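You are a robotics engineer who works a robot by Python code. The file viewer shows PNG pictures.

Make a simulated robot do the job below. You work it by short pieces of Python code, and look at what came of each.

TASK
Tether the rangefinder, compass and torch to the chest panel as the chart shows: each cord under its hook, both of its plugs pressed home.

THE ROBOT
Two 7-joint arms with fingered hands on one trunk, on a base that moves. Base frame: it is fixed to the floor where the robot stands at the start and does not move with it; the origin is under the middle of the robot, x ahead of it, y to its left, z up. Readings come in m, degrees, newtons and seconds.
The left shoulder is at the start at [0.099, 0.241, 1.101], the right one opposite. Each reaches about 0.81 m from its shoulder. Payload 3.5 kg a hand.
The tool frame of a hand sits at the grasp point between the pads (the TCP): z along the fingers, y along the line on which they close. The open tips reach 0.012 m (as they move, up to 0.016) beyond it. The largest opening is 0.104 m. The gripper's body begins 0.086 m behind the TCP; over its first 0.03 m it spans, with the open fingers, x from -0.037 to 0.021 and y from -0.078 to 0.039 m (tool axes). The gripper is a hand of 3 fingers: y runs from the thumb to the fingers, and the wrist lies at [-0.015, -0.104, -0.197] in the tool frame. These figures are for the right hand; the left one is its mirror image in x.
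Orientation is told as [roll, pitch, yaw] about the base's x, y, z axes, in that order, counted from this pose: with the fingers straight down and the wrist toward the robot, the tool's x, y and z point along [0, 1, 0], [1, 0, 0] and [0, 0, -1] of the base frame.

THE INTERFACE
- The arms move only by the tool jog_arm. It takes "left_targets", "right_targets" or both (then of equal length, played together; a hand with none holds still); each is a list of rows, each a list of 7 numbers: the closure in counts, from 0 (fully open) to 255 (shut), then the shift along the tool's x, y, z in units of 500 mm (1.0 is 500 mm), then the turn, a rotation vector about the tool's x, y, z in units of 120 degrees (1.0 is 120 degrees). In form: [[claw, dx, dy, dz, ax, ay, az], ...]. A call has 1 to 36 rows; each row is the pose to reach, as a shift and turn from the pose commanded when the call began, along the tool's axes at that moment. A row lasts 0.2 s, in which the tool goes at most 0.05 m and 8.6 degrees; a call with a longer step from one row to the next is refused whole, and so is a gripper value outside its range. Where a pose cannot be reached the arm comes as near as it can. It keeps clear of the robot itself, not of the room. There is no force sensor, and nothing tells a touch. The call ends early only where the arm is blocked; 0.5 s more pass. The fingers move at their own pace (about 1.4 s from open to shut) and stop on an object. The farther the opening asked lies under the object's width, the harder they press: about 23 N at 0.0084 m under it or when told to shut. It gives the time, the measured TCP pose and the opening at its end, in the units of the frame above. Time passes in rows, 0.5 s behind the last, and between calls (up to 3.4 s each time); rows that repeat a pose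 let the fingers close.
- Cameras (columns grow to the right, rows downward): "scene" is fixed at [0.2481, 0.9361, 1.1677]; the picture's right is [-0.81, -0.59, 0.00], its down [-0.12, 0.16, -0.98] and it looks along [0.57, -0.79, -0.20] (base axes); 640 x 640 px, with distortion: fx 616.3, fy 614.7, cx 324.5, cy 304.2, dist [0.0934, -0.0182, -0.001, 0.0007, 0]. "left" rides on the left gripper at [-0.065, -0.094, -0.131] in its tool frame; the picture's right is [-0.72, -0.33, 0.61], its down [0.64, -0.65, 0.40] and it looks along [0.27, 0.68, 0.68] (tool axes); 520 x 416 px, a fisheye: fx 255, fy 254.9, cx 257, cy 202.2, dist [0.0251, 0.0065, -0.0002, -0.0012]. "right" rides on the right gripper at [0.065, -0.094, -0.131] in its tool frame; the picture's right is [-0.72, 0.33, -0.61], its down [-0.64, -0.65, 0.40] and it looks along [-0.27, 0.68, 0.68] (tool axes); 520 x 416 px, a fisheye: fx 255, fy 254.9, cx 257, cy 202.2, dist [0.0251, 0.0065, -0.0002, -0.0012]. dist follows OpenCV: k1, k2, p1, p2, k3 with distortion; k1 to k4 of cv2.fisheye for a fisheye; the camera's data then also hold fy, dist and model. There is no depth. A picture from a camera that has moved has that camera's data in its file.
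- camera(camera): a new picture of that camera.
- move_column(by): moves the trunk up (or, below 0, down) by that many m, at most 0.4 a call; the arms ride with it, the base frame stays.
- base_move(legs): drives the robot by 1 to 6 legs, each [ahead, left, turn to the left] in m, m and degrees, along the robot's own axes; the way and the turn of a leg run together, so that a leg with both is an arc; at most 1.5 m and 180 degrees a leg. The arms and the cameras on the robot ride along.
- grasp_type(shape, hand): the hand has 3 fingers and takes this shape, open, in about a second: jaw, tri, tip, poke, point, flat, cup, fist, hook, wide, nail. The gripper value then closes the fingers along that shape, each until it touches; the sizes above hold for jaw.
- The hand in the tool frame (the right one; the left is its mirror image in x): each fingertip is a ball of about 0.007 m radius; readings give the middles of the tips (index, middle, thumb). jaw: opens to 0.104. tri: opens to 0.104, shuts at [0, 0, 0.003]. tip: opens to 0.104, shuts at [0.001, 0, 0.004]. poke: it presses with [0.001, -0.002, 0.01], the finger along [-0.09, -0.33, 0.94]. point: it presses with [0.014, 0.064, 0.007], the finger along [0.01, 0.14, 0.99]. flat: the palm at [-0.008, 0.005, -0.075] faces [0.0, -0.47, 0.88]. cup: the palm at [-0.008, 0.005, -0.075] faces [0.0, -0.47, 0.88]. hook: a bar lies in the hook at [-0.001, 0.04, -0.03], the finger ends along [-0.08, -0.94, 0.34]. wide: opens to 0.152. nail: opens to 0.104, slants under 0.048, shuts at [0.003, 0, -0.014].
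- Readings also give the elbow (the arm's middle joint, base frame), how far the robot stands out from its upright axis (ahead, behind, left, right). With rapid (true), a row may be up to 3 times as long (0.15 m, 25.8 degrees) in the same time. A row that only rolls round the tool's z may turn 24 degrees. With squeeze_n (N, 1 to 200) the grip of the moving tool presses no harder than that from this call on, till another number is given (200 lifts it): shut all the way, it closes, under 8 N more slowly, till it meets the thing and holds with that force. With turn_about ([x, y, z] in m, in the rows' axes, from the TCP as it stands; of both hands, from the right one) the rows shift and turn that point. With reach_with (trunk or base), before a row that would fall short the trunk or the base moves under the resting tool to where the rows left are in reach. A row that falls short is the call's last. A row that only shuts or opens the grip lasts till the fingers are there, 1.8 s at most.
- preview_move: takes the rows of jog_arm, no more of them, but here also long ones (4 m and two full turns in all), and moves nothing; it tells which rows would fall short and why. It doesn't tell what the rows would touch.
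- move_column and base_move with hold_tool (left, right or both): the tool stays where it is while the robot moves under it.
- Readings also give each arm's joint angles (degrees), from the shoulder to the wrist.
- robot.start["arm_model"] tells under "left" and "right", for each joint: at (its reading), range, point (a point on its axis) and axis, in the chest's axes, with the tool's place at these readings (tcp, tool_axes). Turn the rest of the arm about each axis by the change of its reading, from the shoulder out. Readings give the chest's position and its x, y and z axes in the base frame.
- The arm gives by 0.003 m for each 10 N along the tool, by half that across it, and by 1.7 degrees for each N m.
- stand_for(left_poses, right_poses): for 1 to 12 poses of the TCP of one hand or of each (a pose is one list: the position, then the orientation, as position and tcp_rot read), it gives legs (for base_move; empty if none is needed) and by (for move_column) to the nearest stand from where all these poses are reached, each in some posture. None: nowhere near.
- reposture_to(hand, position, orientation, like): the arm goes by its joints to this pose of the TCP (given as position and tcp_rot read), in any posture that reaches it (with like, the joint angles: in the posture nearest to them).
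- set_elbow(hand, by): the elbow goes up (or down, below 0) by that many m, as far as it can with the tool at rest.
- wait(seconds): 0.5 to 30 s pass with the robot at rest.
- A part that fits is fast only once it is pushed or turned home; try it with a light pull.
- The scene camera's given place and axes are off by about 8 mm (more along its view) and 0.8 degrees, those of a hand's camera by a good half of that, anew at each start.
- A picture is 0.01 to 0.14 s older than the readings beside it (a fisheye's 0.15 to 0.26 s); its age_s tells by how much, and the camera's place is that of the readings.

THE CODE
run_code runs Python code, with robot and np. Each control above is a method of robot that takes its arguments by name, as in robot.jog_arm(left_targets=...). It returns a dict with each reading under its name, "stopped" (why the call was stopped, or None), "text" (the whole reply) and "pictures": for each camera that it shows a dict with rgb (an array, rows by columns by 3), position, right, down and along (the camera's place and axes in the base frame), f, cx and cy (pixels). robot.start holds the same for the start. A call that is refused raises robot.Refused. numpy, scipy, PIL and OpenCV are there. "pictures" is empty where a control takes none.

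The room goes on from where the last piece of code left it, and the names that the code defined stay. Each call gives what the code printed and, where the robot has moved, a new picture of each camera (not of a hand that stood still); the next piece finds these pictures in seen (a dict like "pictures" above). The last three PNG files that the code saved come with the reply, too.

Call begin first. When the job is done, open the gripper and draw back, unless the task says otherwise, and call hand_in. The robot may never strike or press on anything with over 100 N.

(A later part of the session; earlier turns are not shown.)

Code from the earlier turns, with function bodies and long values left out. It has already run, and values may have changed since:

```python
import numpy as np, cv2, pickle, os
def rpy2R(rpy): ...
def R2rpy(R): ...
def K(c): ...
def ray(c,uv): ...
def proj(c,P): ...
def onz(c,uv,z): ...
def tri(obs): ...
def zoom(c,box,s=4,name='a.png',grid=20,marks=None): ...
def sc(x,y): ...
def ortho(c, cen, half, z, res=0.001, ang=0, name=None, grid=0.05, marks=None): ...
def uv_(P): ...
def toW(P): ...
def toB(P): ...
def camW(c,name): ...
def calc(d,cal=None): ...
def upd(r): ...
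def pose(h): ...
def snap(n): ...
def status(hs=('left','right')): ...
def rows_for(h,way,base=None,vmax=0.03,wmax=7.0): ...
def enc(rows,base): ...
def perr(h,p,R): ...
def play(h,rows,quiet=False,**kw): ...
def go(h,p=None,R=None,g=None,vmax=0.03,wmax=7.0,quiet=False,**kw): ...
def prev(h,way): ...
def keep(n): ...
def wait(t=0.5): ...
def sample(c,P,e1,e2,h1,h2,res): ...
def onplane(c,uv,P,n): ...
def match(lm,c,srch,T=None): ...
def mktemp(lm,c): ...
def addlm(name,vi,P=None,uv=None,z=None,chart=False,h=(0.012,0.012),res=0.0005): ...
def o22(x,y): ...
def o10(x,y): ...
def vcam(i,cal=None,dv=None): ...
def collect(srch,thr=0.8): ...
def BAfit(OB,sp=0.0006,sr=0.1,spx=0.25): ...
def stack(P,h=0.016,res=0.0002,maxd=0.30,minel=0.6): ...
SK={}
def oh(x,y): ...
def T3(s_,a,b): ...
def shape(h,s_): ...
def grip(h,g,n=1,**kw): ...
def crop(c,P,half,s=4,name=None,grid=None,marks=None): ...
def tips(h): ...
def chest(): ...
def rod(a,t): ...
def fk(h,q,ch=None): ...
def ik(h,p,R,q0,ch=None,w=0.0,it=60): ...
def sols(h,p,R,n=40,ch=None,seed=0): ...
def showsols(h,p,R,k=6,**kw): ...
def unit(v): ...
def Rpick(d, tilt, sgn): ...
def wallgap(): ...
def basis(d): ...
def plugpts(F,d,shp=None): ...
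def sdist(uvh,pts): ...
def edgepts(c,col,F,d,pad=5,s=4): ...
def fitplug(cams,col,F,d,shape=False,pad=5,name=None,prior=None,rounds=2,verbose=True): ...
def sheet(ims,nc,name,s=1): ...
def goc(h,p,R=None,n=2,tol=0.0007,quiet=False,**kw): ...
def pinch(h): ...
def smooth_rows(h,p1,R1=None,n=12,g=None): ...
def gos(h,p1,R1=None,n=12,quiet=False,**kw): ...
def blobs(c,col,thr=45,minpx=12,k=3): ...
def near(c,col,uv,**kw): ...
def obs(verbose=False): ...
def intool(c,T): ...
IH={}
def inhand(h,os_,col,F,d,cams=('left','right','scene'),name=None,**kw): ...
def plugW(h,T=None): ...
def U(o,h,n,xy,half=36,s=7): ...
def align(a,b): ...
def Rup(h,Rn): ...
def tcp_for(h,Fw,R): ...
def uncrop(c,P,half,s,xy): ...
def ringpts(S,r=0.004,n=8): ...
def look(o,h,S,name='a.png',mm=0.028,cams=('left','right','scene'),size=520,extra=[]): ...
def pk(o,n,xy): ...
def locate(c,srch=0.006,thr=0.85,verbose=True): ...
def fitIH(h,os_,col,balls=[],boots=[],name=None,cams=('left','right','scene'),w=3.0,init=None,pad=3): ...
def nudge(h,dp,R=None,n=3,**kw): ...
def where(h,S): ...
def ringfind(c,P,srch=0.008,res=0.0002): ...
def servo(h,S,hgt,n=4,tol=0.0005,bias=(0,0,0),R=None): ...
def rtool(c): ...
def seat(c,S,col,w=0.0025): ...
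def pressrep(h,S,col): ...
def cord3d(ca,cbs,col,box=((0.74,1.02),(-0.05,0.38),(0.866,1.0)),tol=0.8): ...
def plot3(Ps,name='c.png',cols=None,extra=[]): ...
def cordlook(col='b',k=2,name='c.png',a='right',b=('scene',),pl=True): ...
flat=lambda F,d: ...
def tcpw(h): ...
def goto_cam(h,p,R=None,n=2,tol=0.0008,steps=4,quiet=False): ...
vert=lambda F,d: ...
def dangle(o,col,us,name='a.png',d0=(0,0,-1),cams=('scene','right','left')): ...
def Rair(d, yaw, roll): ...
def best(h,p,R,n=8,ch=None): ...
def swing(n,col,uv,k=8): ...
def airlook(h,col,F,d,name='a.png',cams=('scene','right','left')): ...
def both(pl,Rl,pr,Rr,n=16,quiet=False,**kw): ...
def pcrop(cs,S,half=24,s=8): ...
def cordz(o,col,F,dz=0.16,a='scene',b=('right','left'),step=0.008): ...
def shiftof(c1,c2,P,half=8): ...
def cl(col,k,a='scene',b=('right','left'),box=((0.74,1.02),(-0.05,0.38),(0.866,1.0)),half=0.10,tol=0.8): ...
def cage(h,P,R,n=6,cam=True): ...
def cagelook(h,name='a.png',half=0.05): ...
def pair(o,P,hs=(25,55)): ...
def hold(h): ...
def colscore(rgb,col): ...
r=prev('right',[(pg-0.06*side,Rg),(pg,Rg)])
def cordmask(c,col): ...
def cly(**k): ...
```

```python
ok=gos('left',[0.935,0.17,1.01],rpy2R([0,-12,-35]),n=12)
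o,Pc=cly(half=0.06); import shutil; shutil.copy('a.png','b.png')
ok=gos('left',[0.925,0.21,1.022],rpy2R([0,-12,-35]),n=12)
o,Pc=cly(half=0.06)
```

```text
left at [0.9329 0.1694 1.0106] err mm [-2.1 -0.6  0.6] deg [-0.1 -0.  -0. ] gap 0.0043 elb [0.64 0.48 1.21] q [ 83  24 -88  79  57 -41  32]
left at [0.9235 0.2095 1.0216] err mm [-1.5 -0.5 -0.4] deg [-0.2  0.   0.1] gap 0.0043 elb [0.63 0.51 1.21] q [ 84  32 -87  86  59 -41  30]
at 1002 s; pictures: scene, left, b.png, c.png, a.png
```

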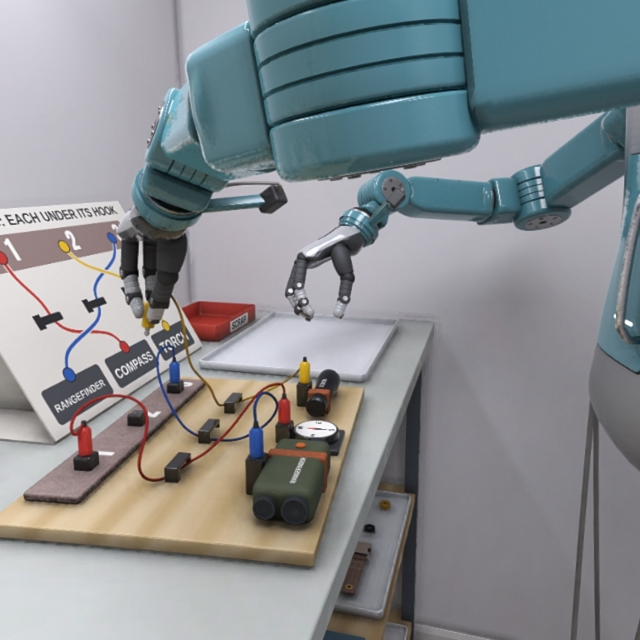

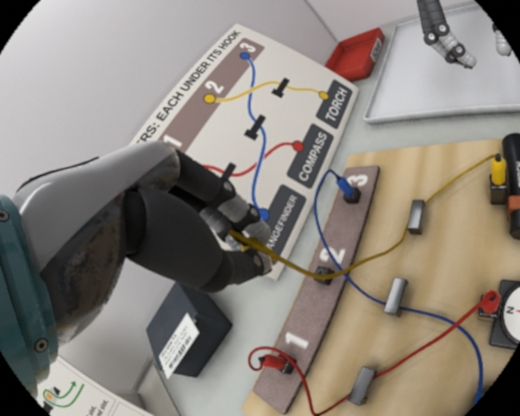

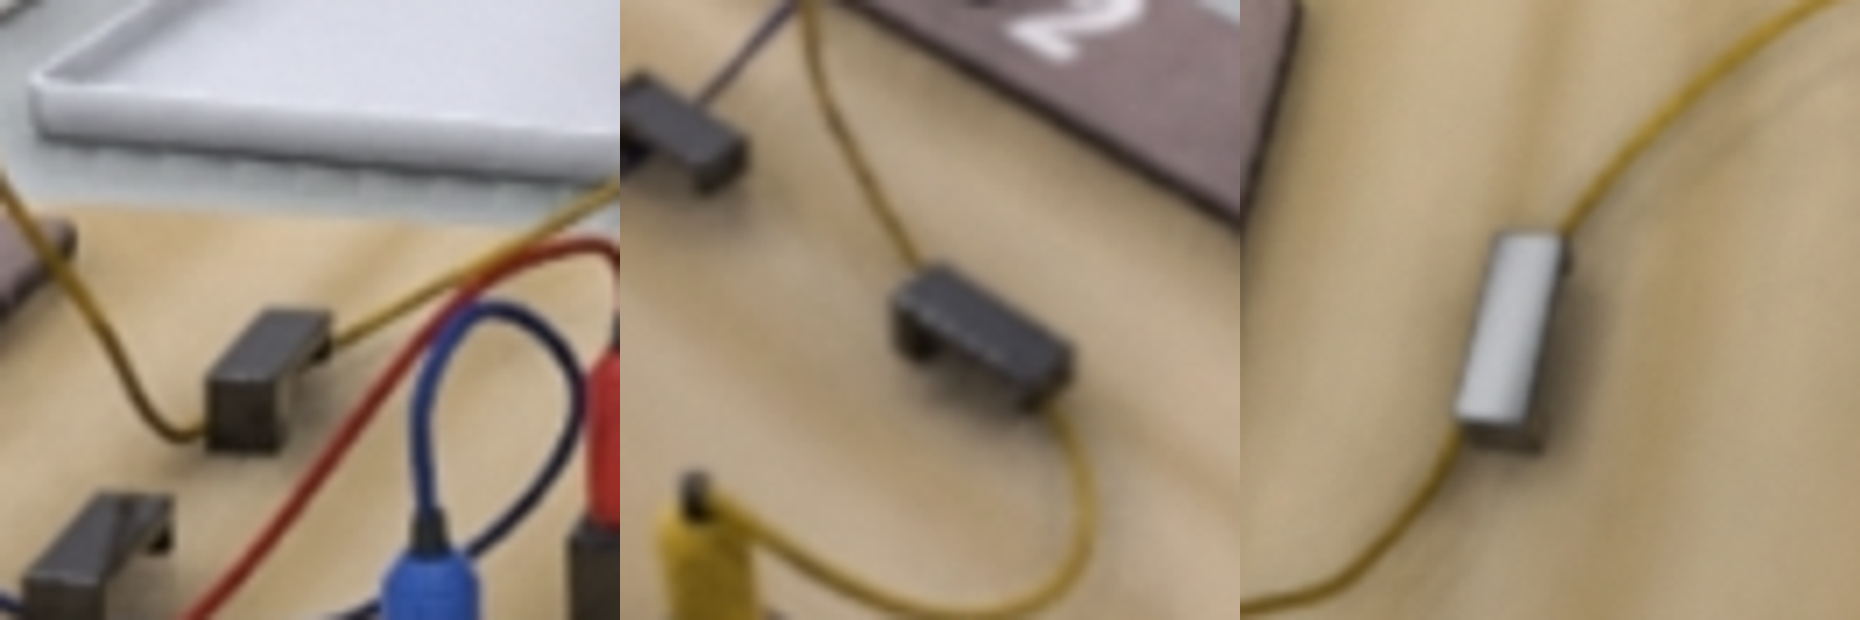

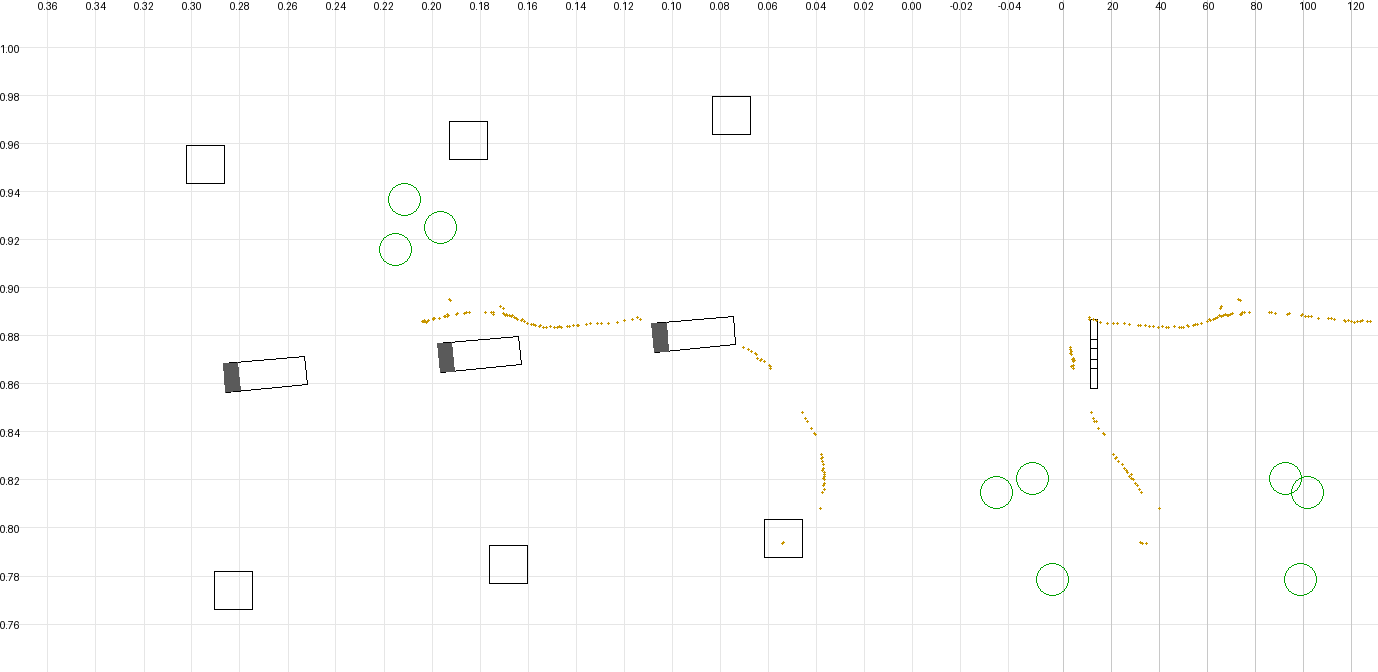

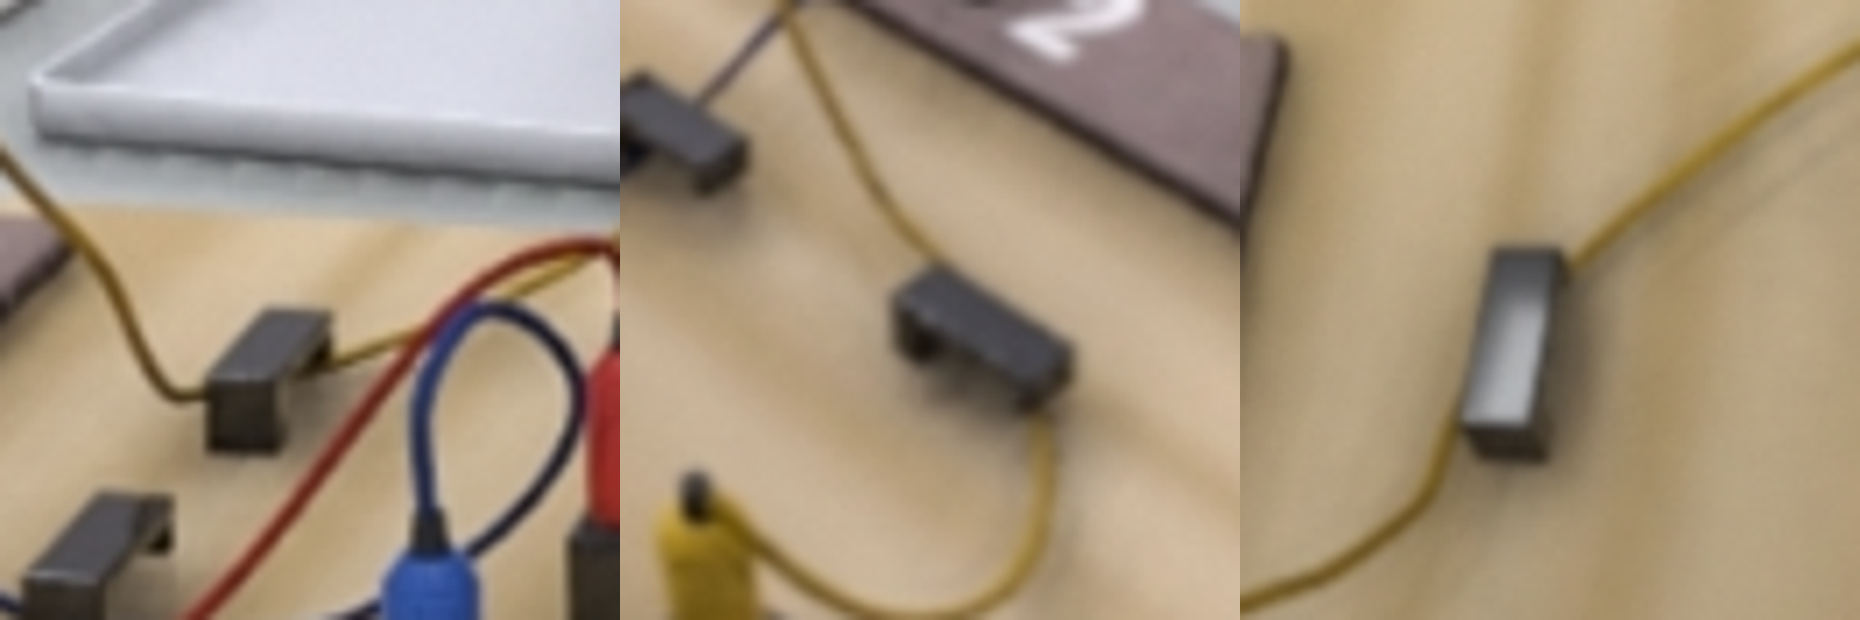

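```python
ok=gos('left',[0.95,0.225,1.03],rpy2R([0,-12,-35]),n=12)
o,Pc=cly(half=0.06); print(np.round(o['tipsleft']*1000,1).tolist(),seat(o['scene'],SK['sT'],'y'))
```

```text
left at [0.9486 0.2245 1.0295] err mm [-1.4 -0.5 -0.5] deg [-0.2  0.   0.1] gap 0.0043 elb [0.63 0.51 1.22] q [ 86  31 -87  78  67 -39  21]
[[-9.7, 8.5, 3.6], [9.1, 9.1, 4.0], [0.4, -10.5, 3.1]] (np.float64(-1.6), np.float64(26.6))
at 1004 s; pictures: scene, left, c.png, a.png
```

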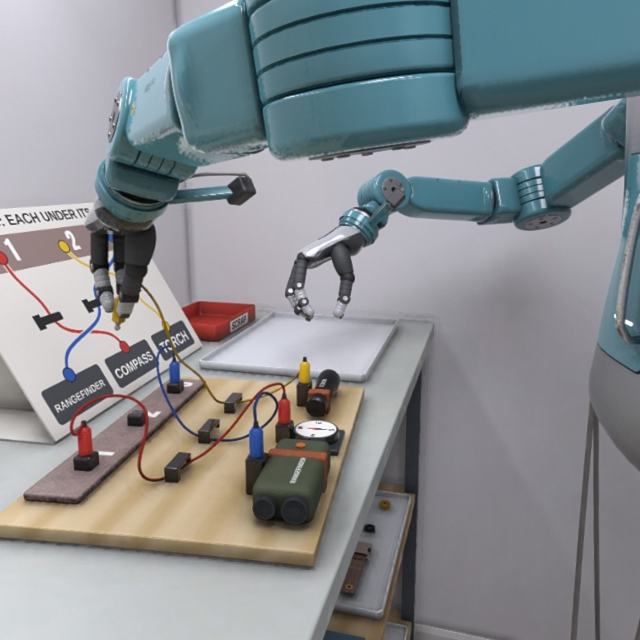

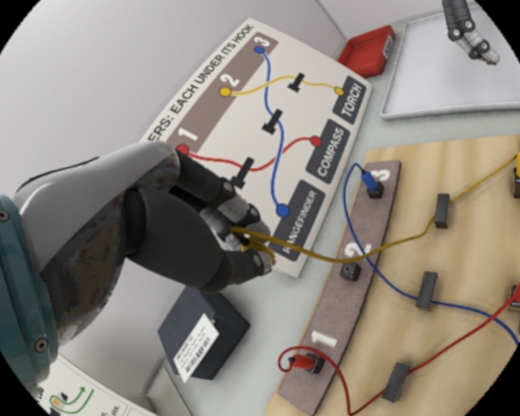

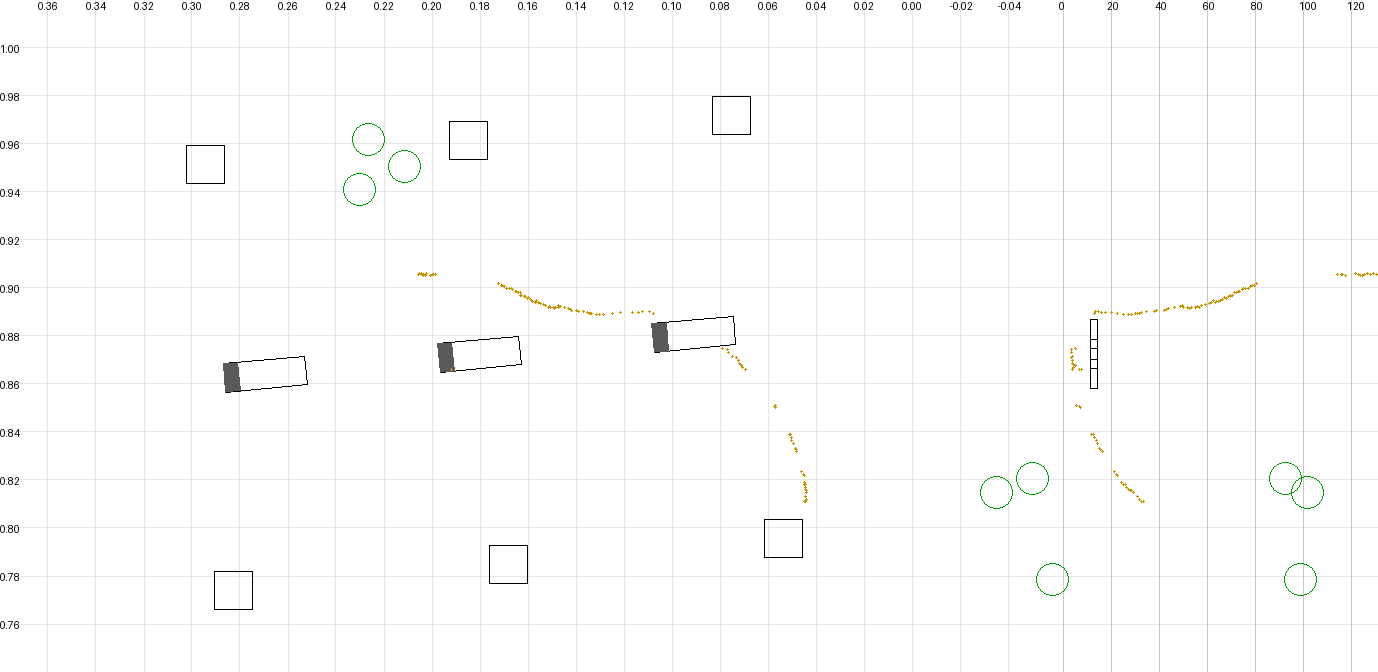

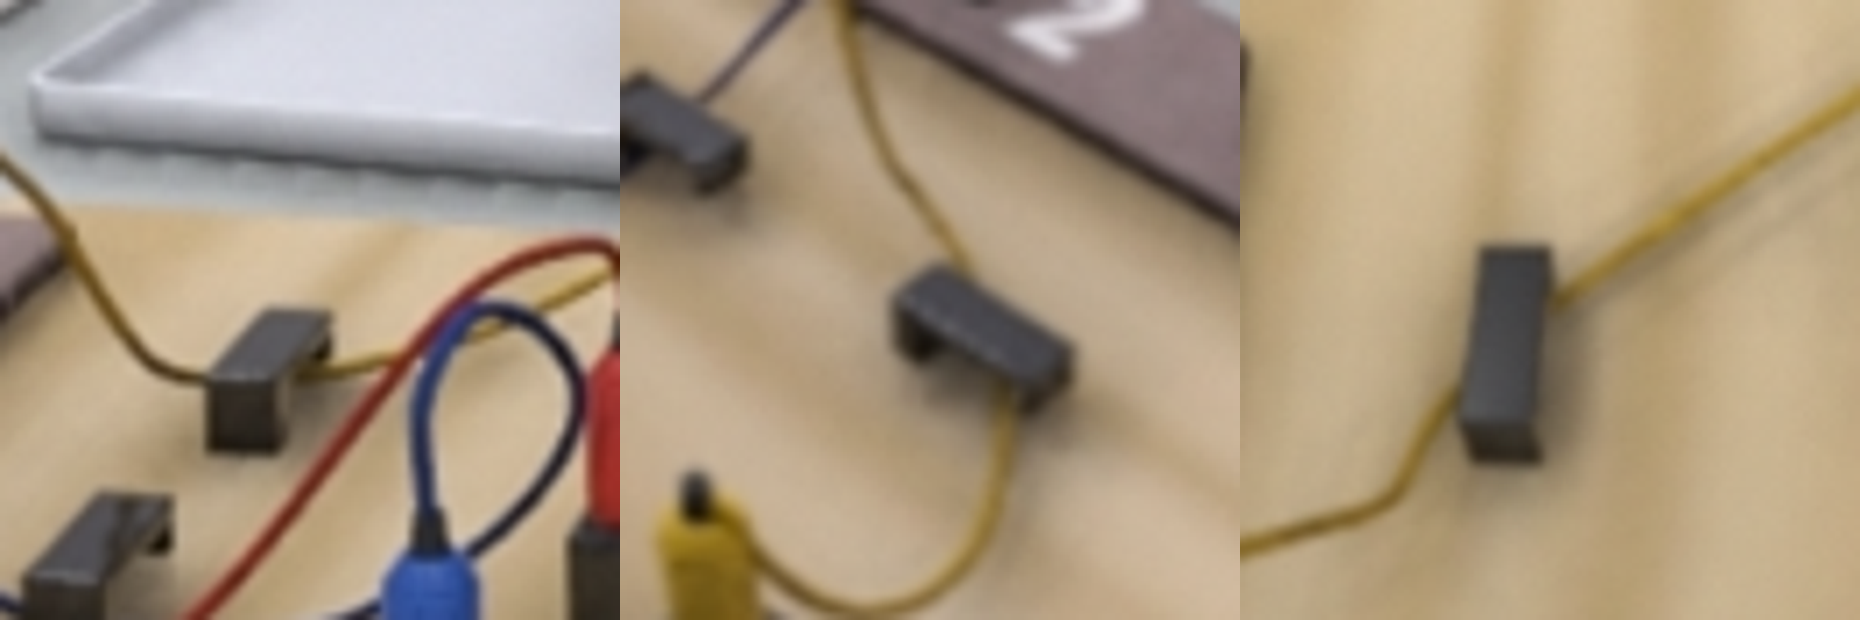

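```python
ok=gos('left',[0.968,0.232,1.035],rpy2R([0,-12,-35]),n=10)
o,Pc=cly(half=0.06); shutil.copy('a.png','b.png'); print(np.round(o['tipsleft']*1000,1).tolist(),seat(o['scene'],SK['sT'],'y'))
oa=o; F,d=plugW('left',o['Tleft']); ia=look(oa,'left',F-[0,0,0.02],None)
S=SK['s2']; R=Rup('left',rpy2R([0,0,-20])); print(R2rpy(R))
ok=gos('left',tcp_for('left',S+[0.008,0.012,0.085],R),R,n=14)
o,Pc=cly(half=0.08)
```

```text
left at [0.9677 0.2326 1.0337] err mm [-0.3  0.6 -1.3] deg [-0.2  0.  -0. ] gap 0.0043 elb [0.64 0.5  1.22] q [ 86  29 -86  72  73 -39  14]
[[-9.7, 8.5, 3.6], [9.1, 9.1, 4.0], [0.4, -10.5, 3.1]] (np.float64(-1.4), np.float64(26.6))
[ -8.1056  -6.8342 -19.5152]
left at [0.9678 0.1975 0.9947] err mm [-0.8 -1.6  0.1] deg [-0.1  0.1 -0.1] gap 0.0043 elb [0.65 0.45 1.2 ] q [ 83  21 -86  66  63 -43  36]
at 1009 s; pictures: scene, left, b.png, c.png, a.png
```

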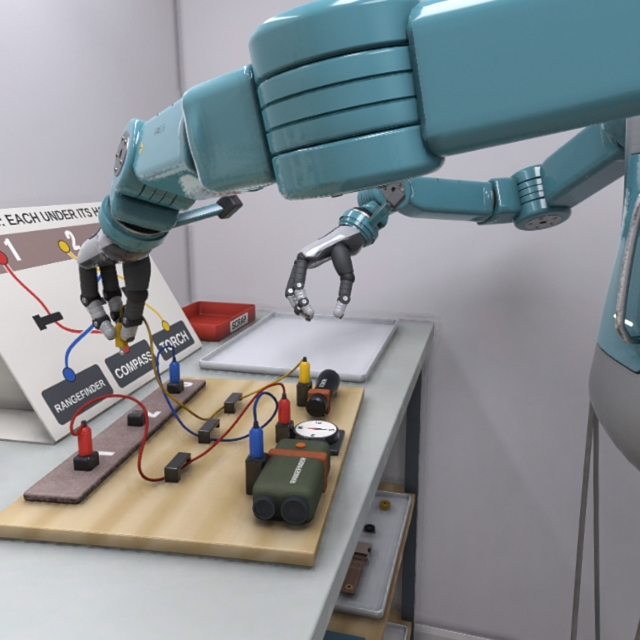

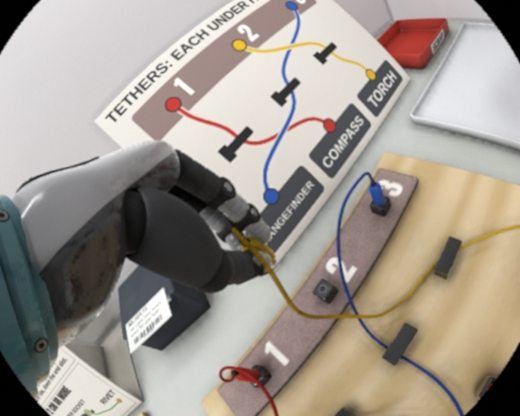

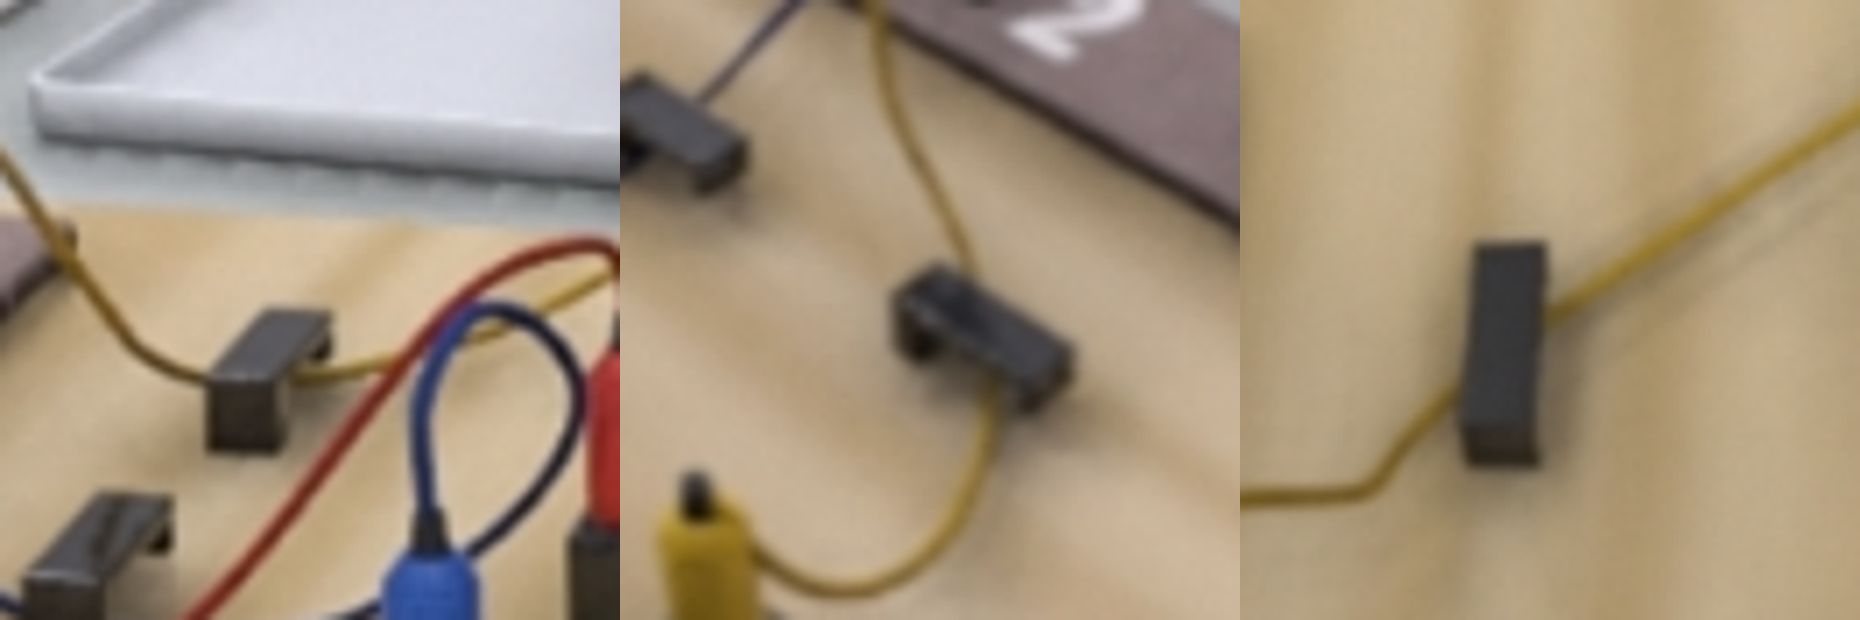

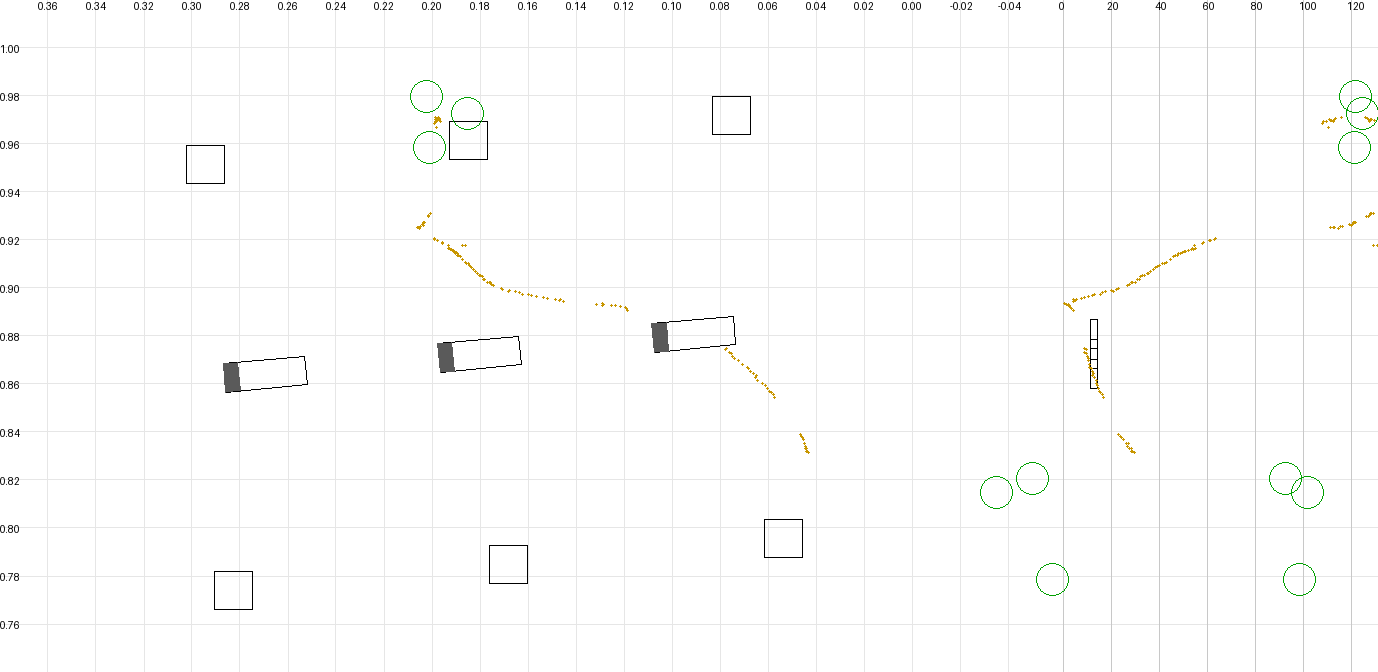

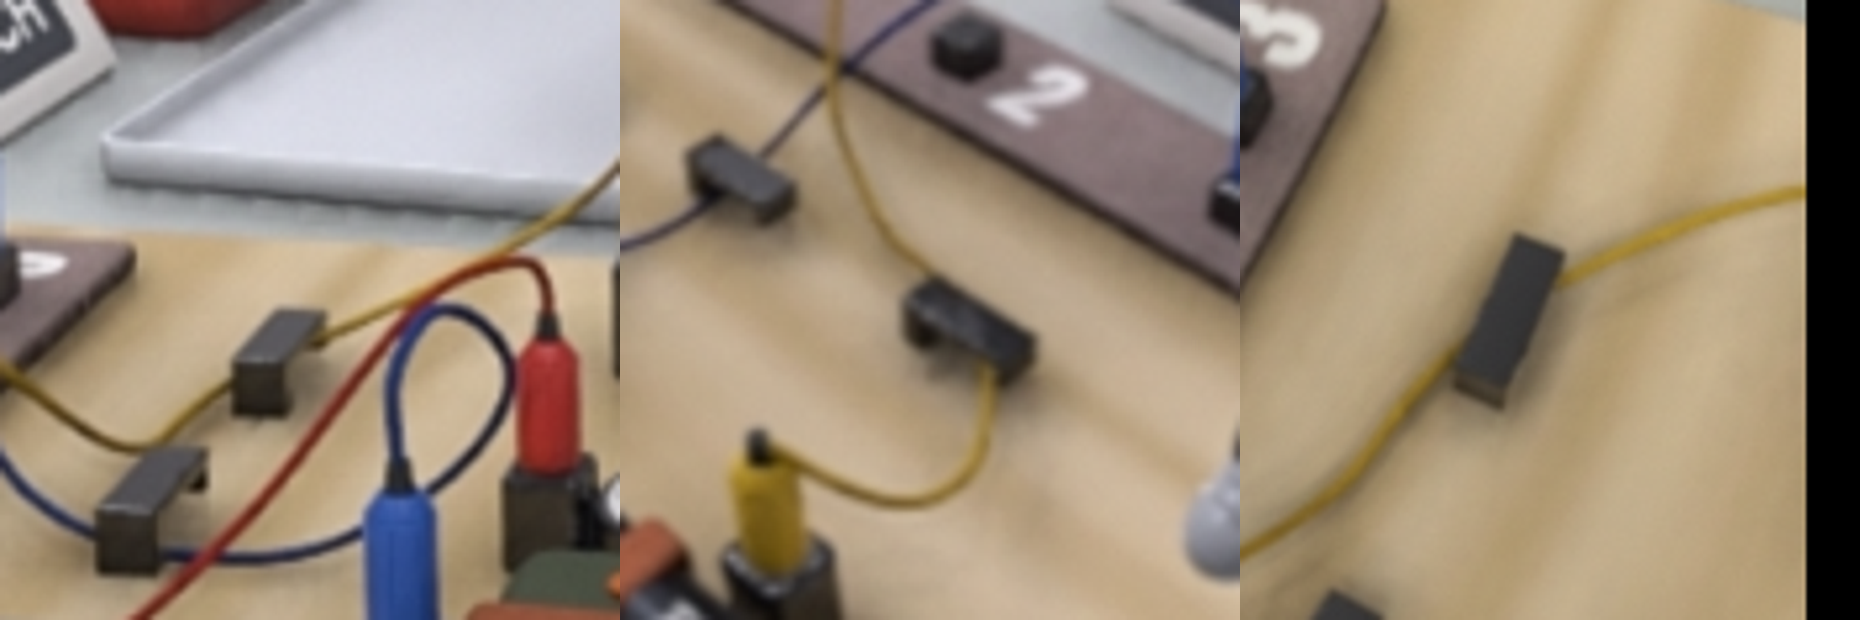

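```python
oa=obs(); F,d=plugW('left',oa['Tleft']); ia=look(oa,'left',F-[0,0,0.02],None)
gos('right',[0.85,0.0,0.99],rpy2R([40,0,30]),n=8)
ok=gos('left',tcp_for('left',S+[0.002,0.003,0.035],R),R,n=12)
ob,Pc=cly(half=0.08); ib=look(ob,'left',S+[0,0,0.01],None); sheet(ia+ib,3,'b.png'); print(np.round(ob['tipsleft']*1000,1).tolist())
```

```text
right at [ 0.848  -0.0005  0.9911] err mm [-2.  -0.5  1.1] deg [-0.3  0.2 -0.3] gap 0.0277 elb [ 0.57 -0.27  1.11] q [ 54  37 -46  78  95 -62   2]
left at [0.9618 0.1894 0.9437] err mm [-0.9 -0.8 -0.9] deg [-0.  -0.1 -0.1] gap 0.0043 elb [0.65 0.45 1.18] q [ 79  19 -89  63  59 -38  39]
[[-9.7, 8.5, 3.6], [9.1, 9.1, 4.0], [0.4, -10.5, 3.1]]
at 1014 s; pictures: scene, right, left, c.png, a.png, b.png
```

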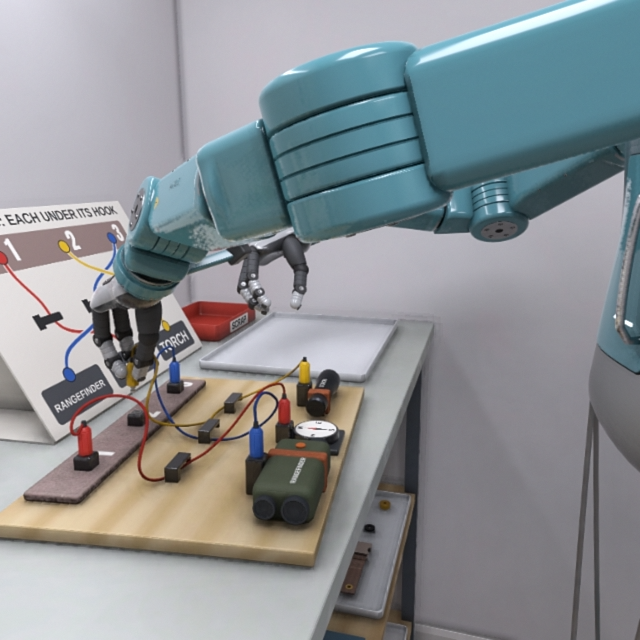

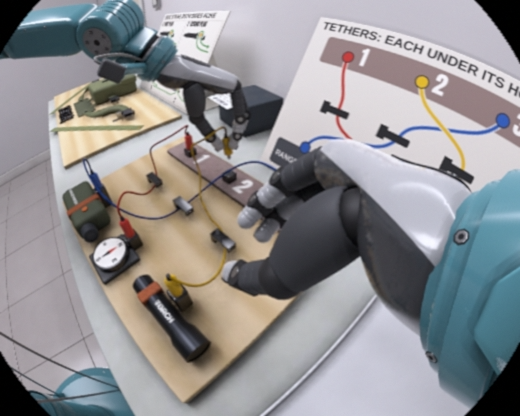

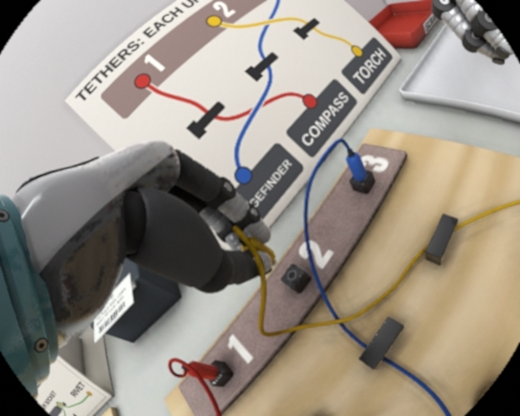

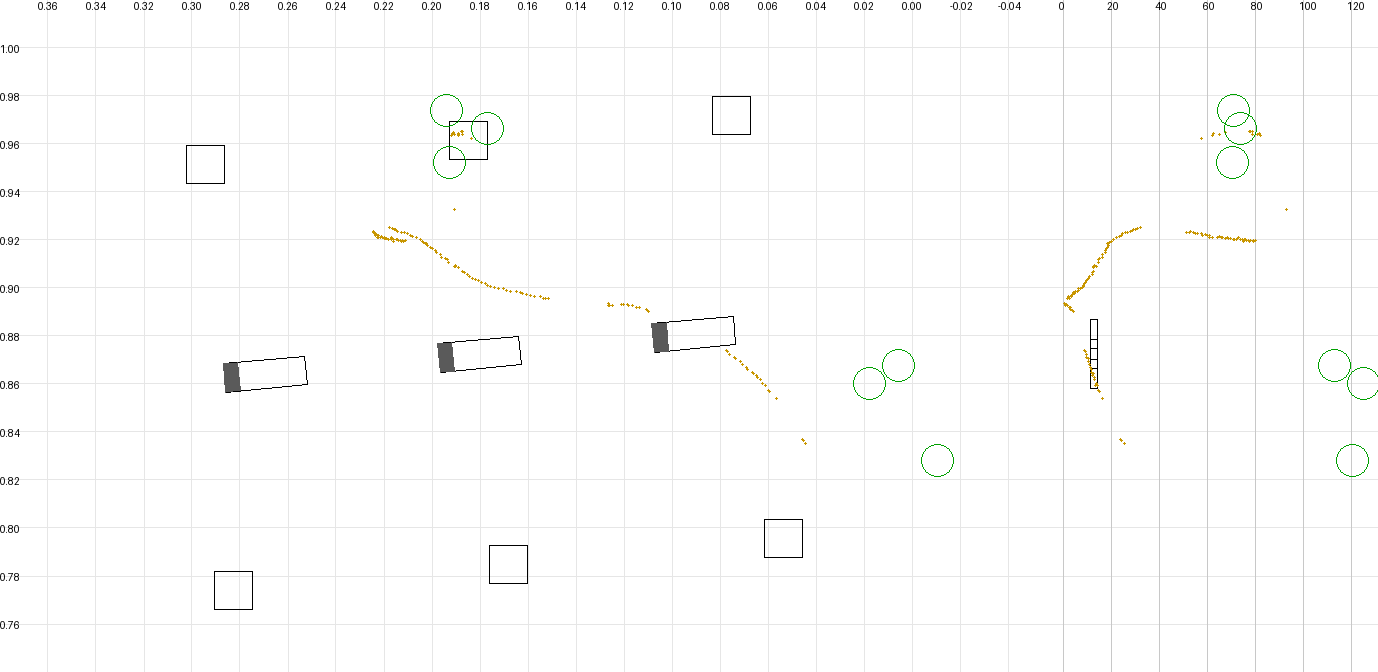

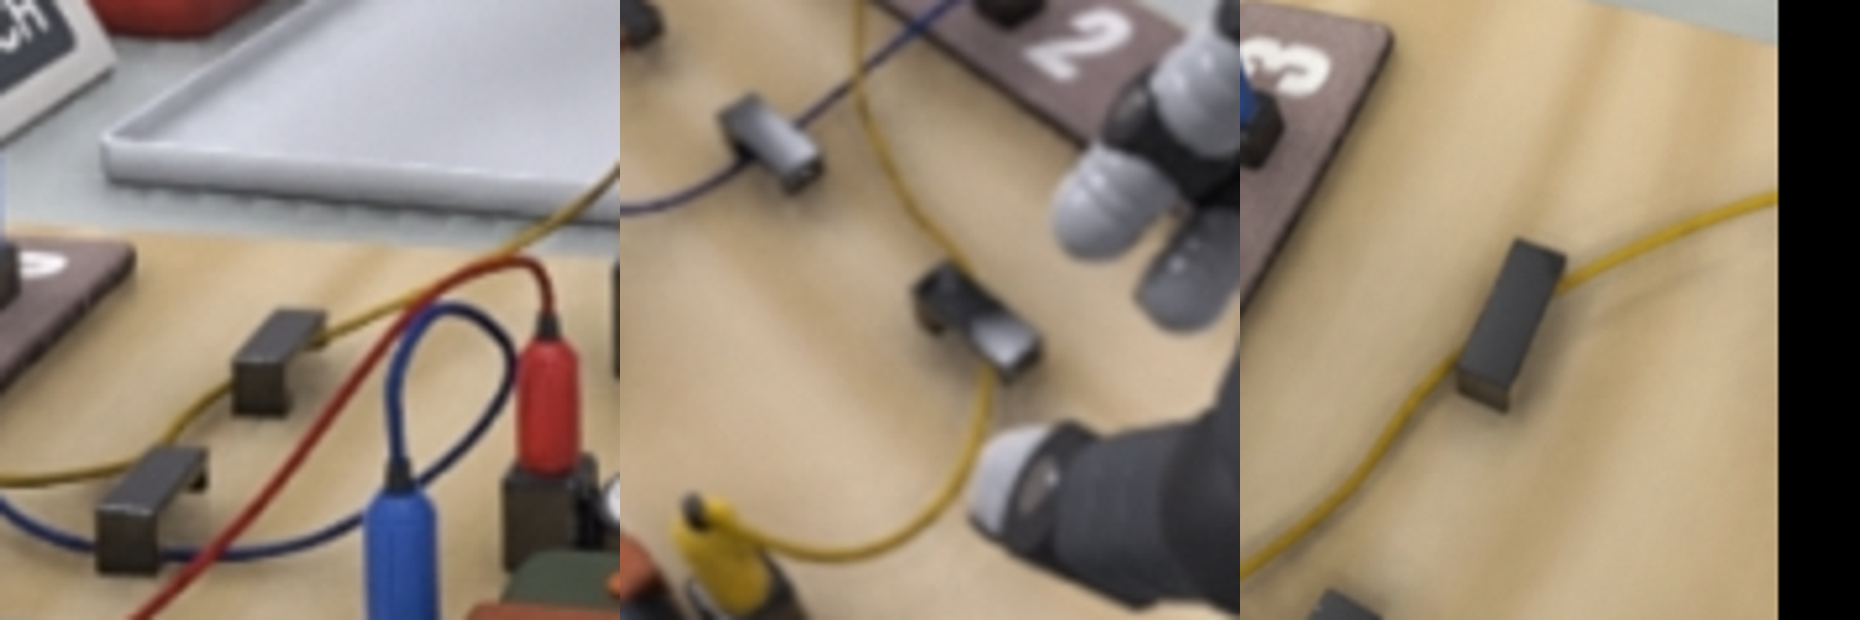

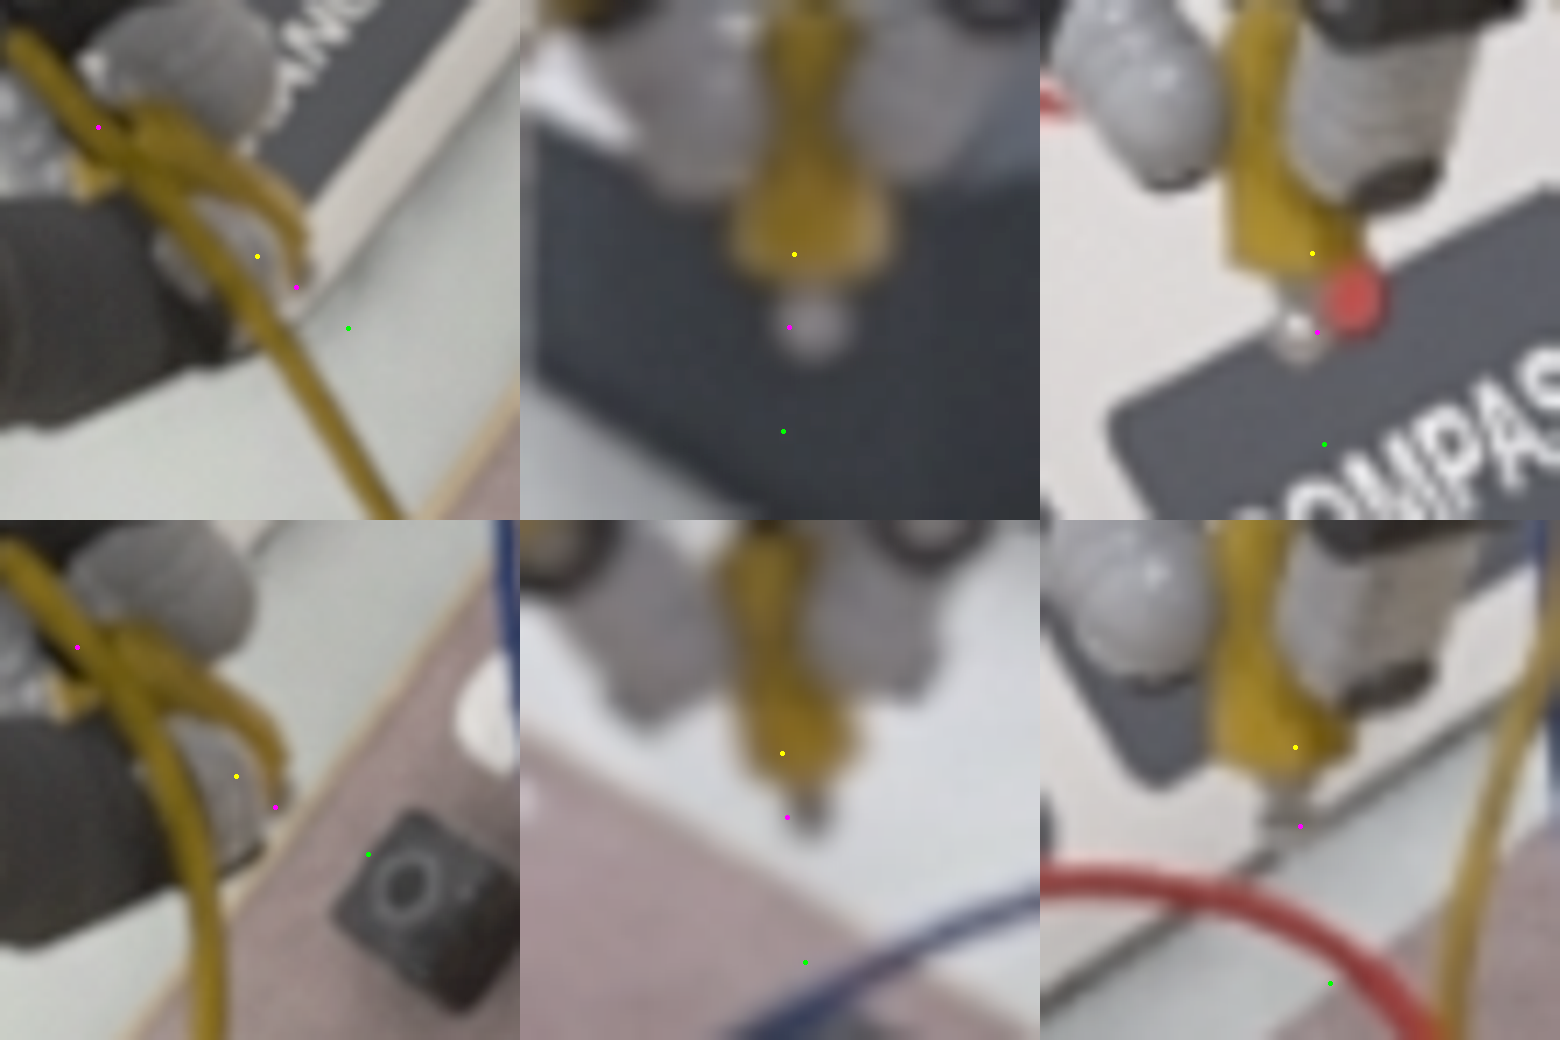

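```python
import inspect
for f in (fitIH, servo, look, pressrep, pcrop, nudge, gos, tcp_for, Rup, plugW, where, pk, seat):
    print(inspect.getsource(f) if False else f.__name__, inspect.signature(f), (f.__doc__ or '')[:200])
print(IH['left'])
r=fitIH('left',[oa,ob],'y',balls=[pk(oa,'right',(812,324)),pk(oa,'scene',(1298,332)),pk(ob,'right',(808,815)),pk(ob,'scene',(1286,826))],cams=('scene','right'),w=4)
print(r)
print(IH['left'])
status()
```

```text
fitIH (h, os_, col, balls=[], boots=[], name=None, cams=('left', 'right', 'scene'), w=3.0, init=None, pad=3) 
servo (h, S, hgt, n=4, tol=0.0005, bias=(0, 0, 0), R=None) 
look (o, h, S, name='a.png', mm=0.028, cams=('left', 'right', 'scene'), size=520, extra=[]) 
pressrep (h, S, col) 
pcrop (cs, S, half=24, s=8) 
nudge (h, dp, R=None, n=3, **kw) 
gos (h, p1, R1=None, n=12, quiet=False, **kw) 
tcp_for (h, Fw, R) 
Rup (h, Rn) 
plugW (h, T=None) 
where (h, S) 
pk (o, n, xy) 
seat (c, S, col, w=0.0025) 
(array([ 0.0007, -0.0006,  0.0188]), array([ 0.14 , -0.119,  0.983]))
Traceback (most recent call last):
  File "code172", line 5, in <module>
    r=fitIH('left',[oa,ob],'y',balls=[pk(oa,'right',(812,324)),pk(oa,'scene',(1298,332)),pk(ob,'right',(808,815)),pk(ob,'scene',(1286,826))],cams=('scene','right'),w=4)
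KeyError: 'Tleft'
at 1014 s; pictures: none, as the robot has not moved
```

```python
print(type(oa), list(oa.keys()) if hasattr(oa,'keys') else None)
print(type(ob), list(ob.keys()) if hasattr(ob,'keys') else None)
import dis
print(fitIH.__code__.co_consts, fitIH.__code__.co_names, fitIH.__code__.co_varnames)
print(pk(oa,'right',(812,324)))
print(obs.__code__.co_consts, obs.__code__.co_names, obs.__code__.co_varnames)
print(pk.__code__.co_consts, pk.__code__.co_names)
```

```text
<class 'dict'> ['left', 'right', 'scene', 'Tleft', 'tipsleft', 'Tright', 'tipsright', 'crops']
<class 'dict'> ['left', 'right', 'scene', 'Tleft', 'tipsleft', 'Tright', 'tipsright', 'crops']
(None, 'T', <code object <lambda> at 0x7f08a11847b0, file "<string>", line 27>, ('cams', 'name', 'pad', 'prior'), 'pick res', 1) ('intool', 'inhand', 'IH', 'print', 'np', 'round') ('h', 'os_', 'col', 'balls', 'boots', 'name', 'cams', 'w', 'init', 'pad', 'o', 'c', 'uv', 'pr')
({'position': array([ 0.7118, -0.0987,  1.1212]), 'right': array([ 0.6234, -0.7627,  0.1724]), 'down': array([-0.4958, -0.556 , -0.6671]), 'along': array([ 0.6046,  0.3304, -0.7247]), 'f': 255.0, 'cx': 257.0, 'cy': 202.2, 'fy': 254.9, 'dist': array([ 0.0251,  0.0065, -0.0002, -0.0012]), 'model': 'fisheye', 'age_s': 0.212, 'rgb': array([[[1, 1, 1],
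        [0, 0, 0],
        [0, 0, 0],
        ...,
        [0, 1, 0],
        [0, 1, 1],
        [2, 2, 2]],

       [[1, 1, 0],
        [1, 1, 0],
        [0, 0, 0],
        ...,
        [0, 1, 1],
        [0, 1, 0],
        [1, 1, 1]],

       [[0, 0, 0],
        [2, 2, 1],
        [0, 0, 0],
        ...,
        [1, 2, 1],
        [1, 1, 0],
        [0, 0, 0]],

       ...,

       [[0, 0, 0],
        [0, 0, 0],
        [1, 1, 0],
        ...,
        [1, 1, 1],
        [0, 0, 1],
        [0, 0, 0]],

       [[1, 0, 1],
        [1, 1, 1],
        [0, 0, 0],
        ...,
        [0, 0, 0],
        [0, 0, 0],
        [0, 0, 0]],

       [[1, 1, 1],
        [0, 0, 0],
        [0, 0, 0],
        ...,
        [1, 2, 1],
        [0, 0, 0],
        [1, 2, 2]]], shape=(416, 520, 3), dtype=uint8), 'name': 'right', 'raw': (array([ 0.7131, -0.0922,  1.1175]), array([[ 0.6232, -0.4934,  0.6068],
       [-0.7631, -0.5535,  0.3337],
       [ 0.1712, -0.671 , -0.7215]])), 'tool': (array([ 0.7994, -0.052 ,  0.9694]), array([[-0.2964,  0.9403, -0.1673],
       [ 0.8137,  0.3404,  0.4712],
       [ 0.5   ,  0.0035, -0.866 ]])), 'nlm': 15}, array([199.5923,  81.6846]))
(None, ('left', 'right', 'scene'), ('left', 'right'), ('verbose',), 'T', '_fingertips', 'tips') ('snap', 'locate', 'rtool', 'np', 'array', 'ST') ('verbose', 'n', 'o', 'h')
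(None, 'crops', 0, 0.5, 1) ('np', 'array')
at 1014 s; pictures: none, as the robot has not moved
```

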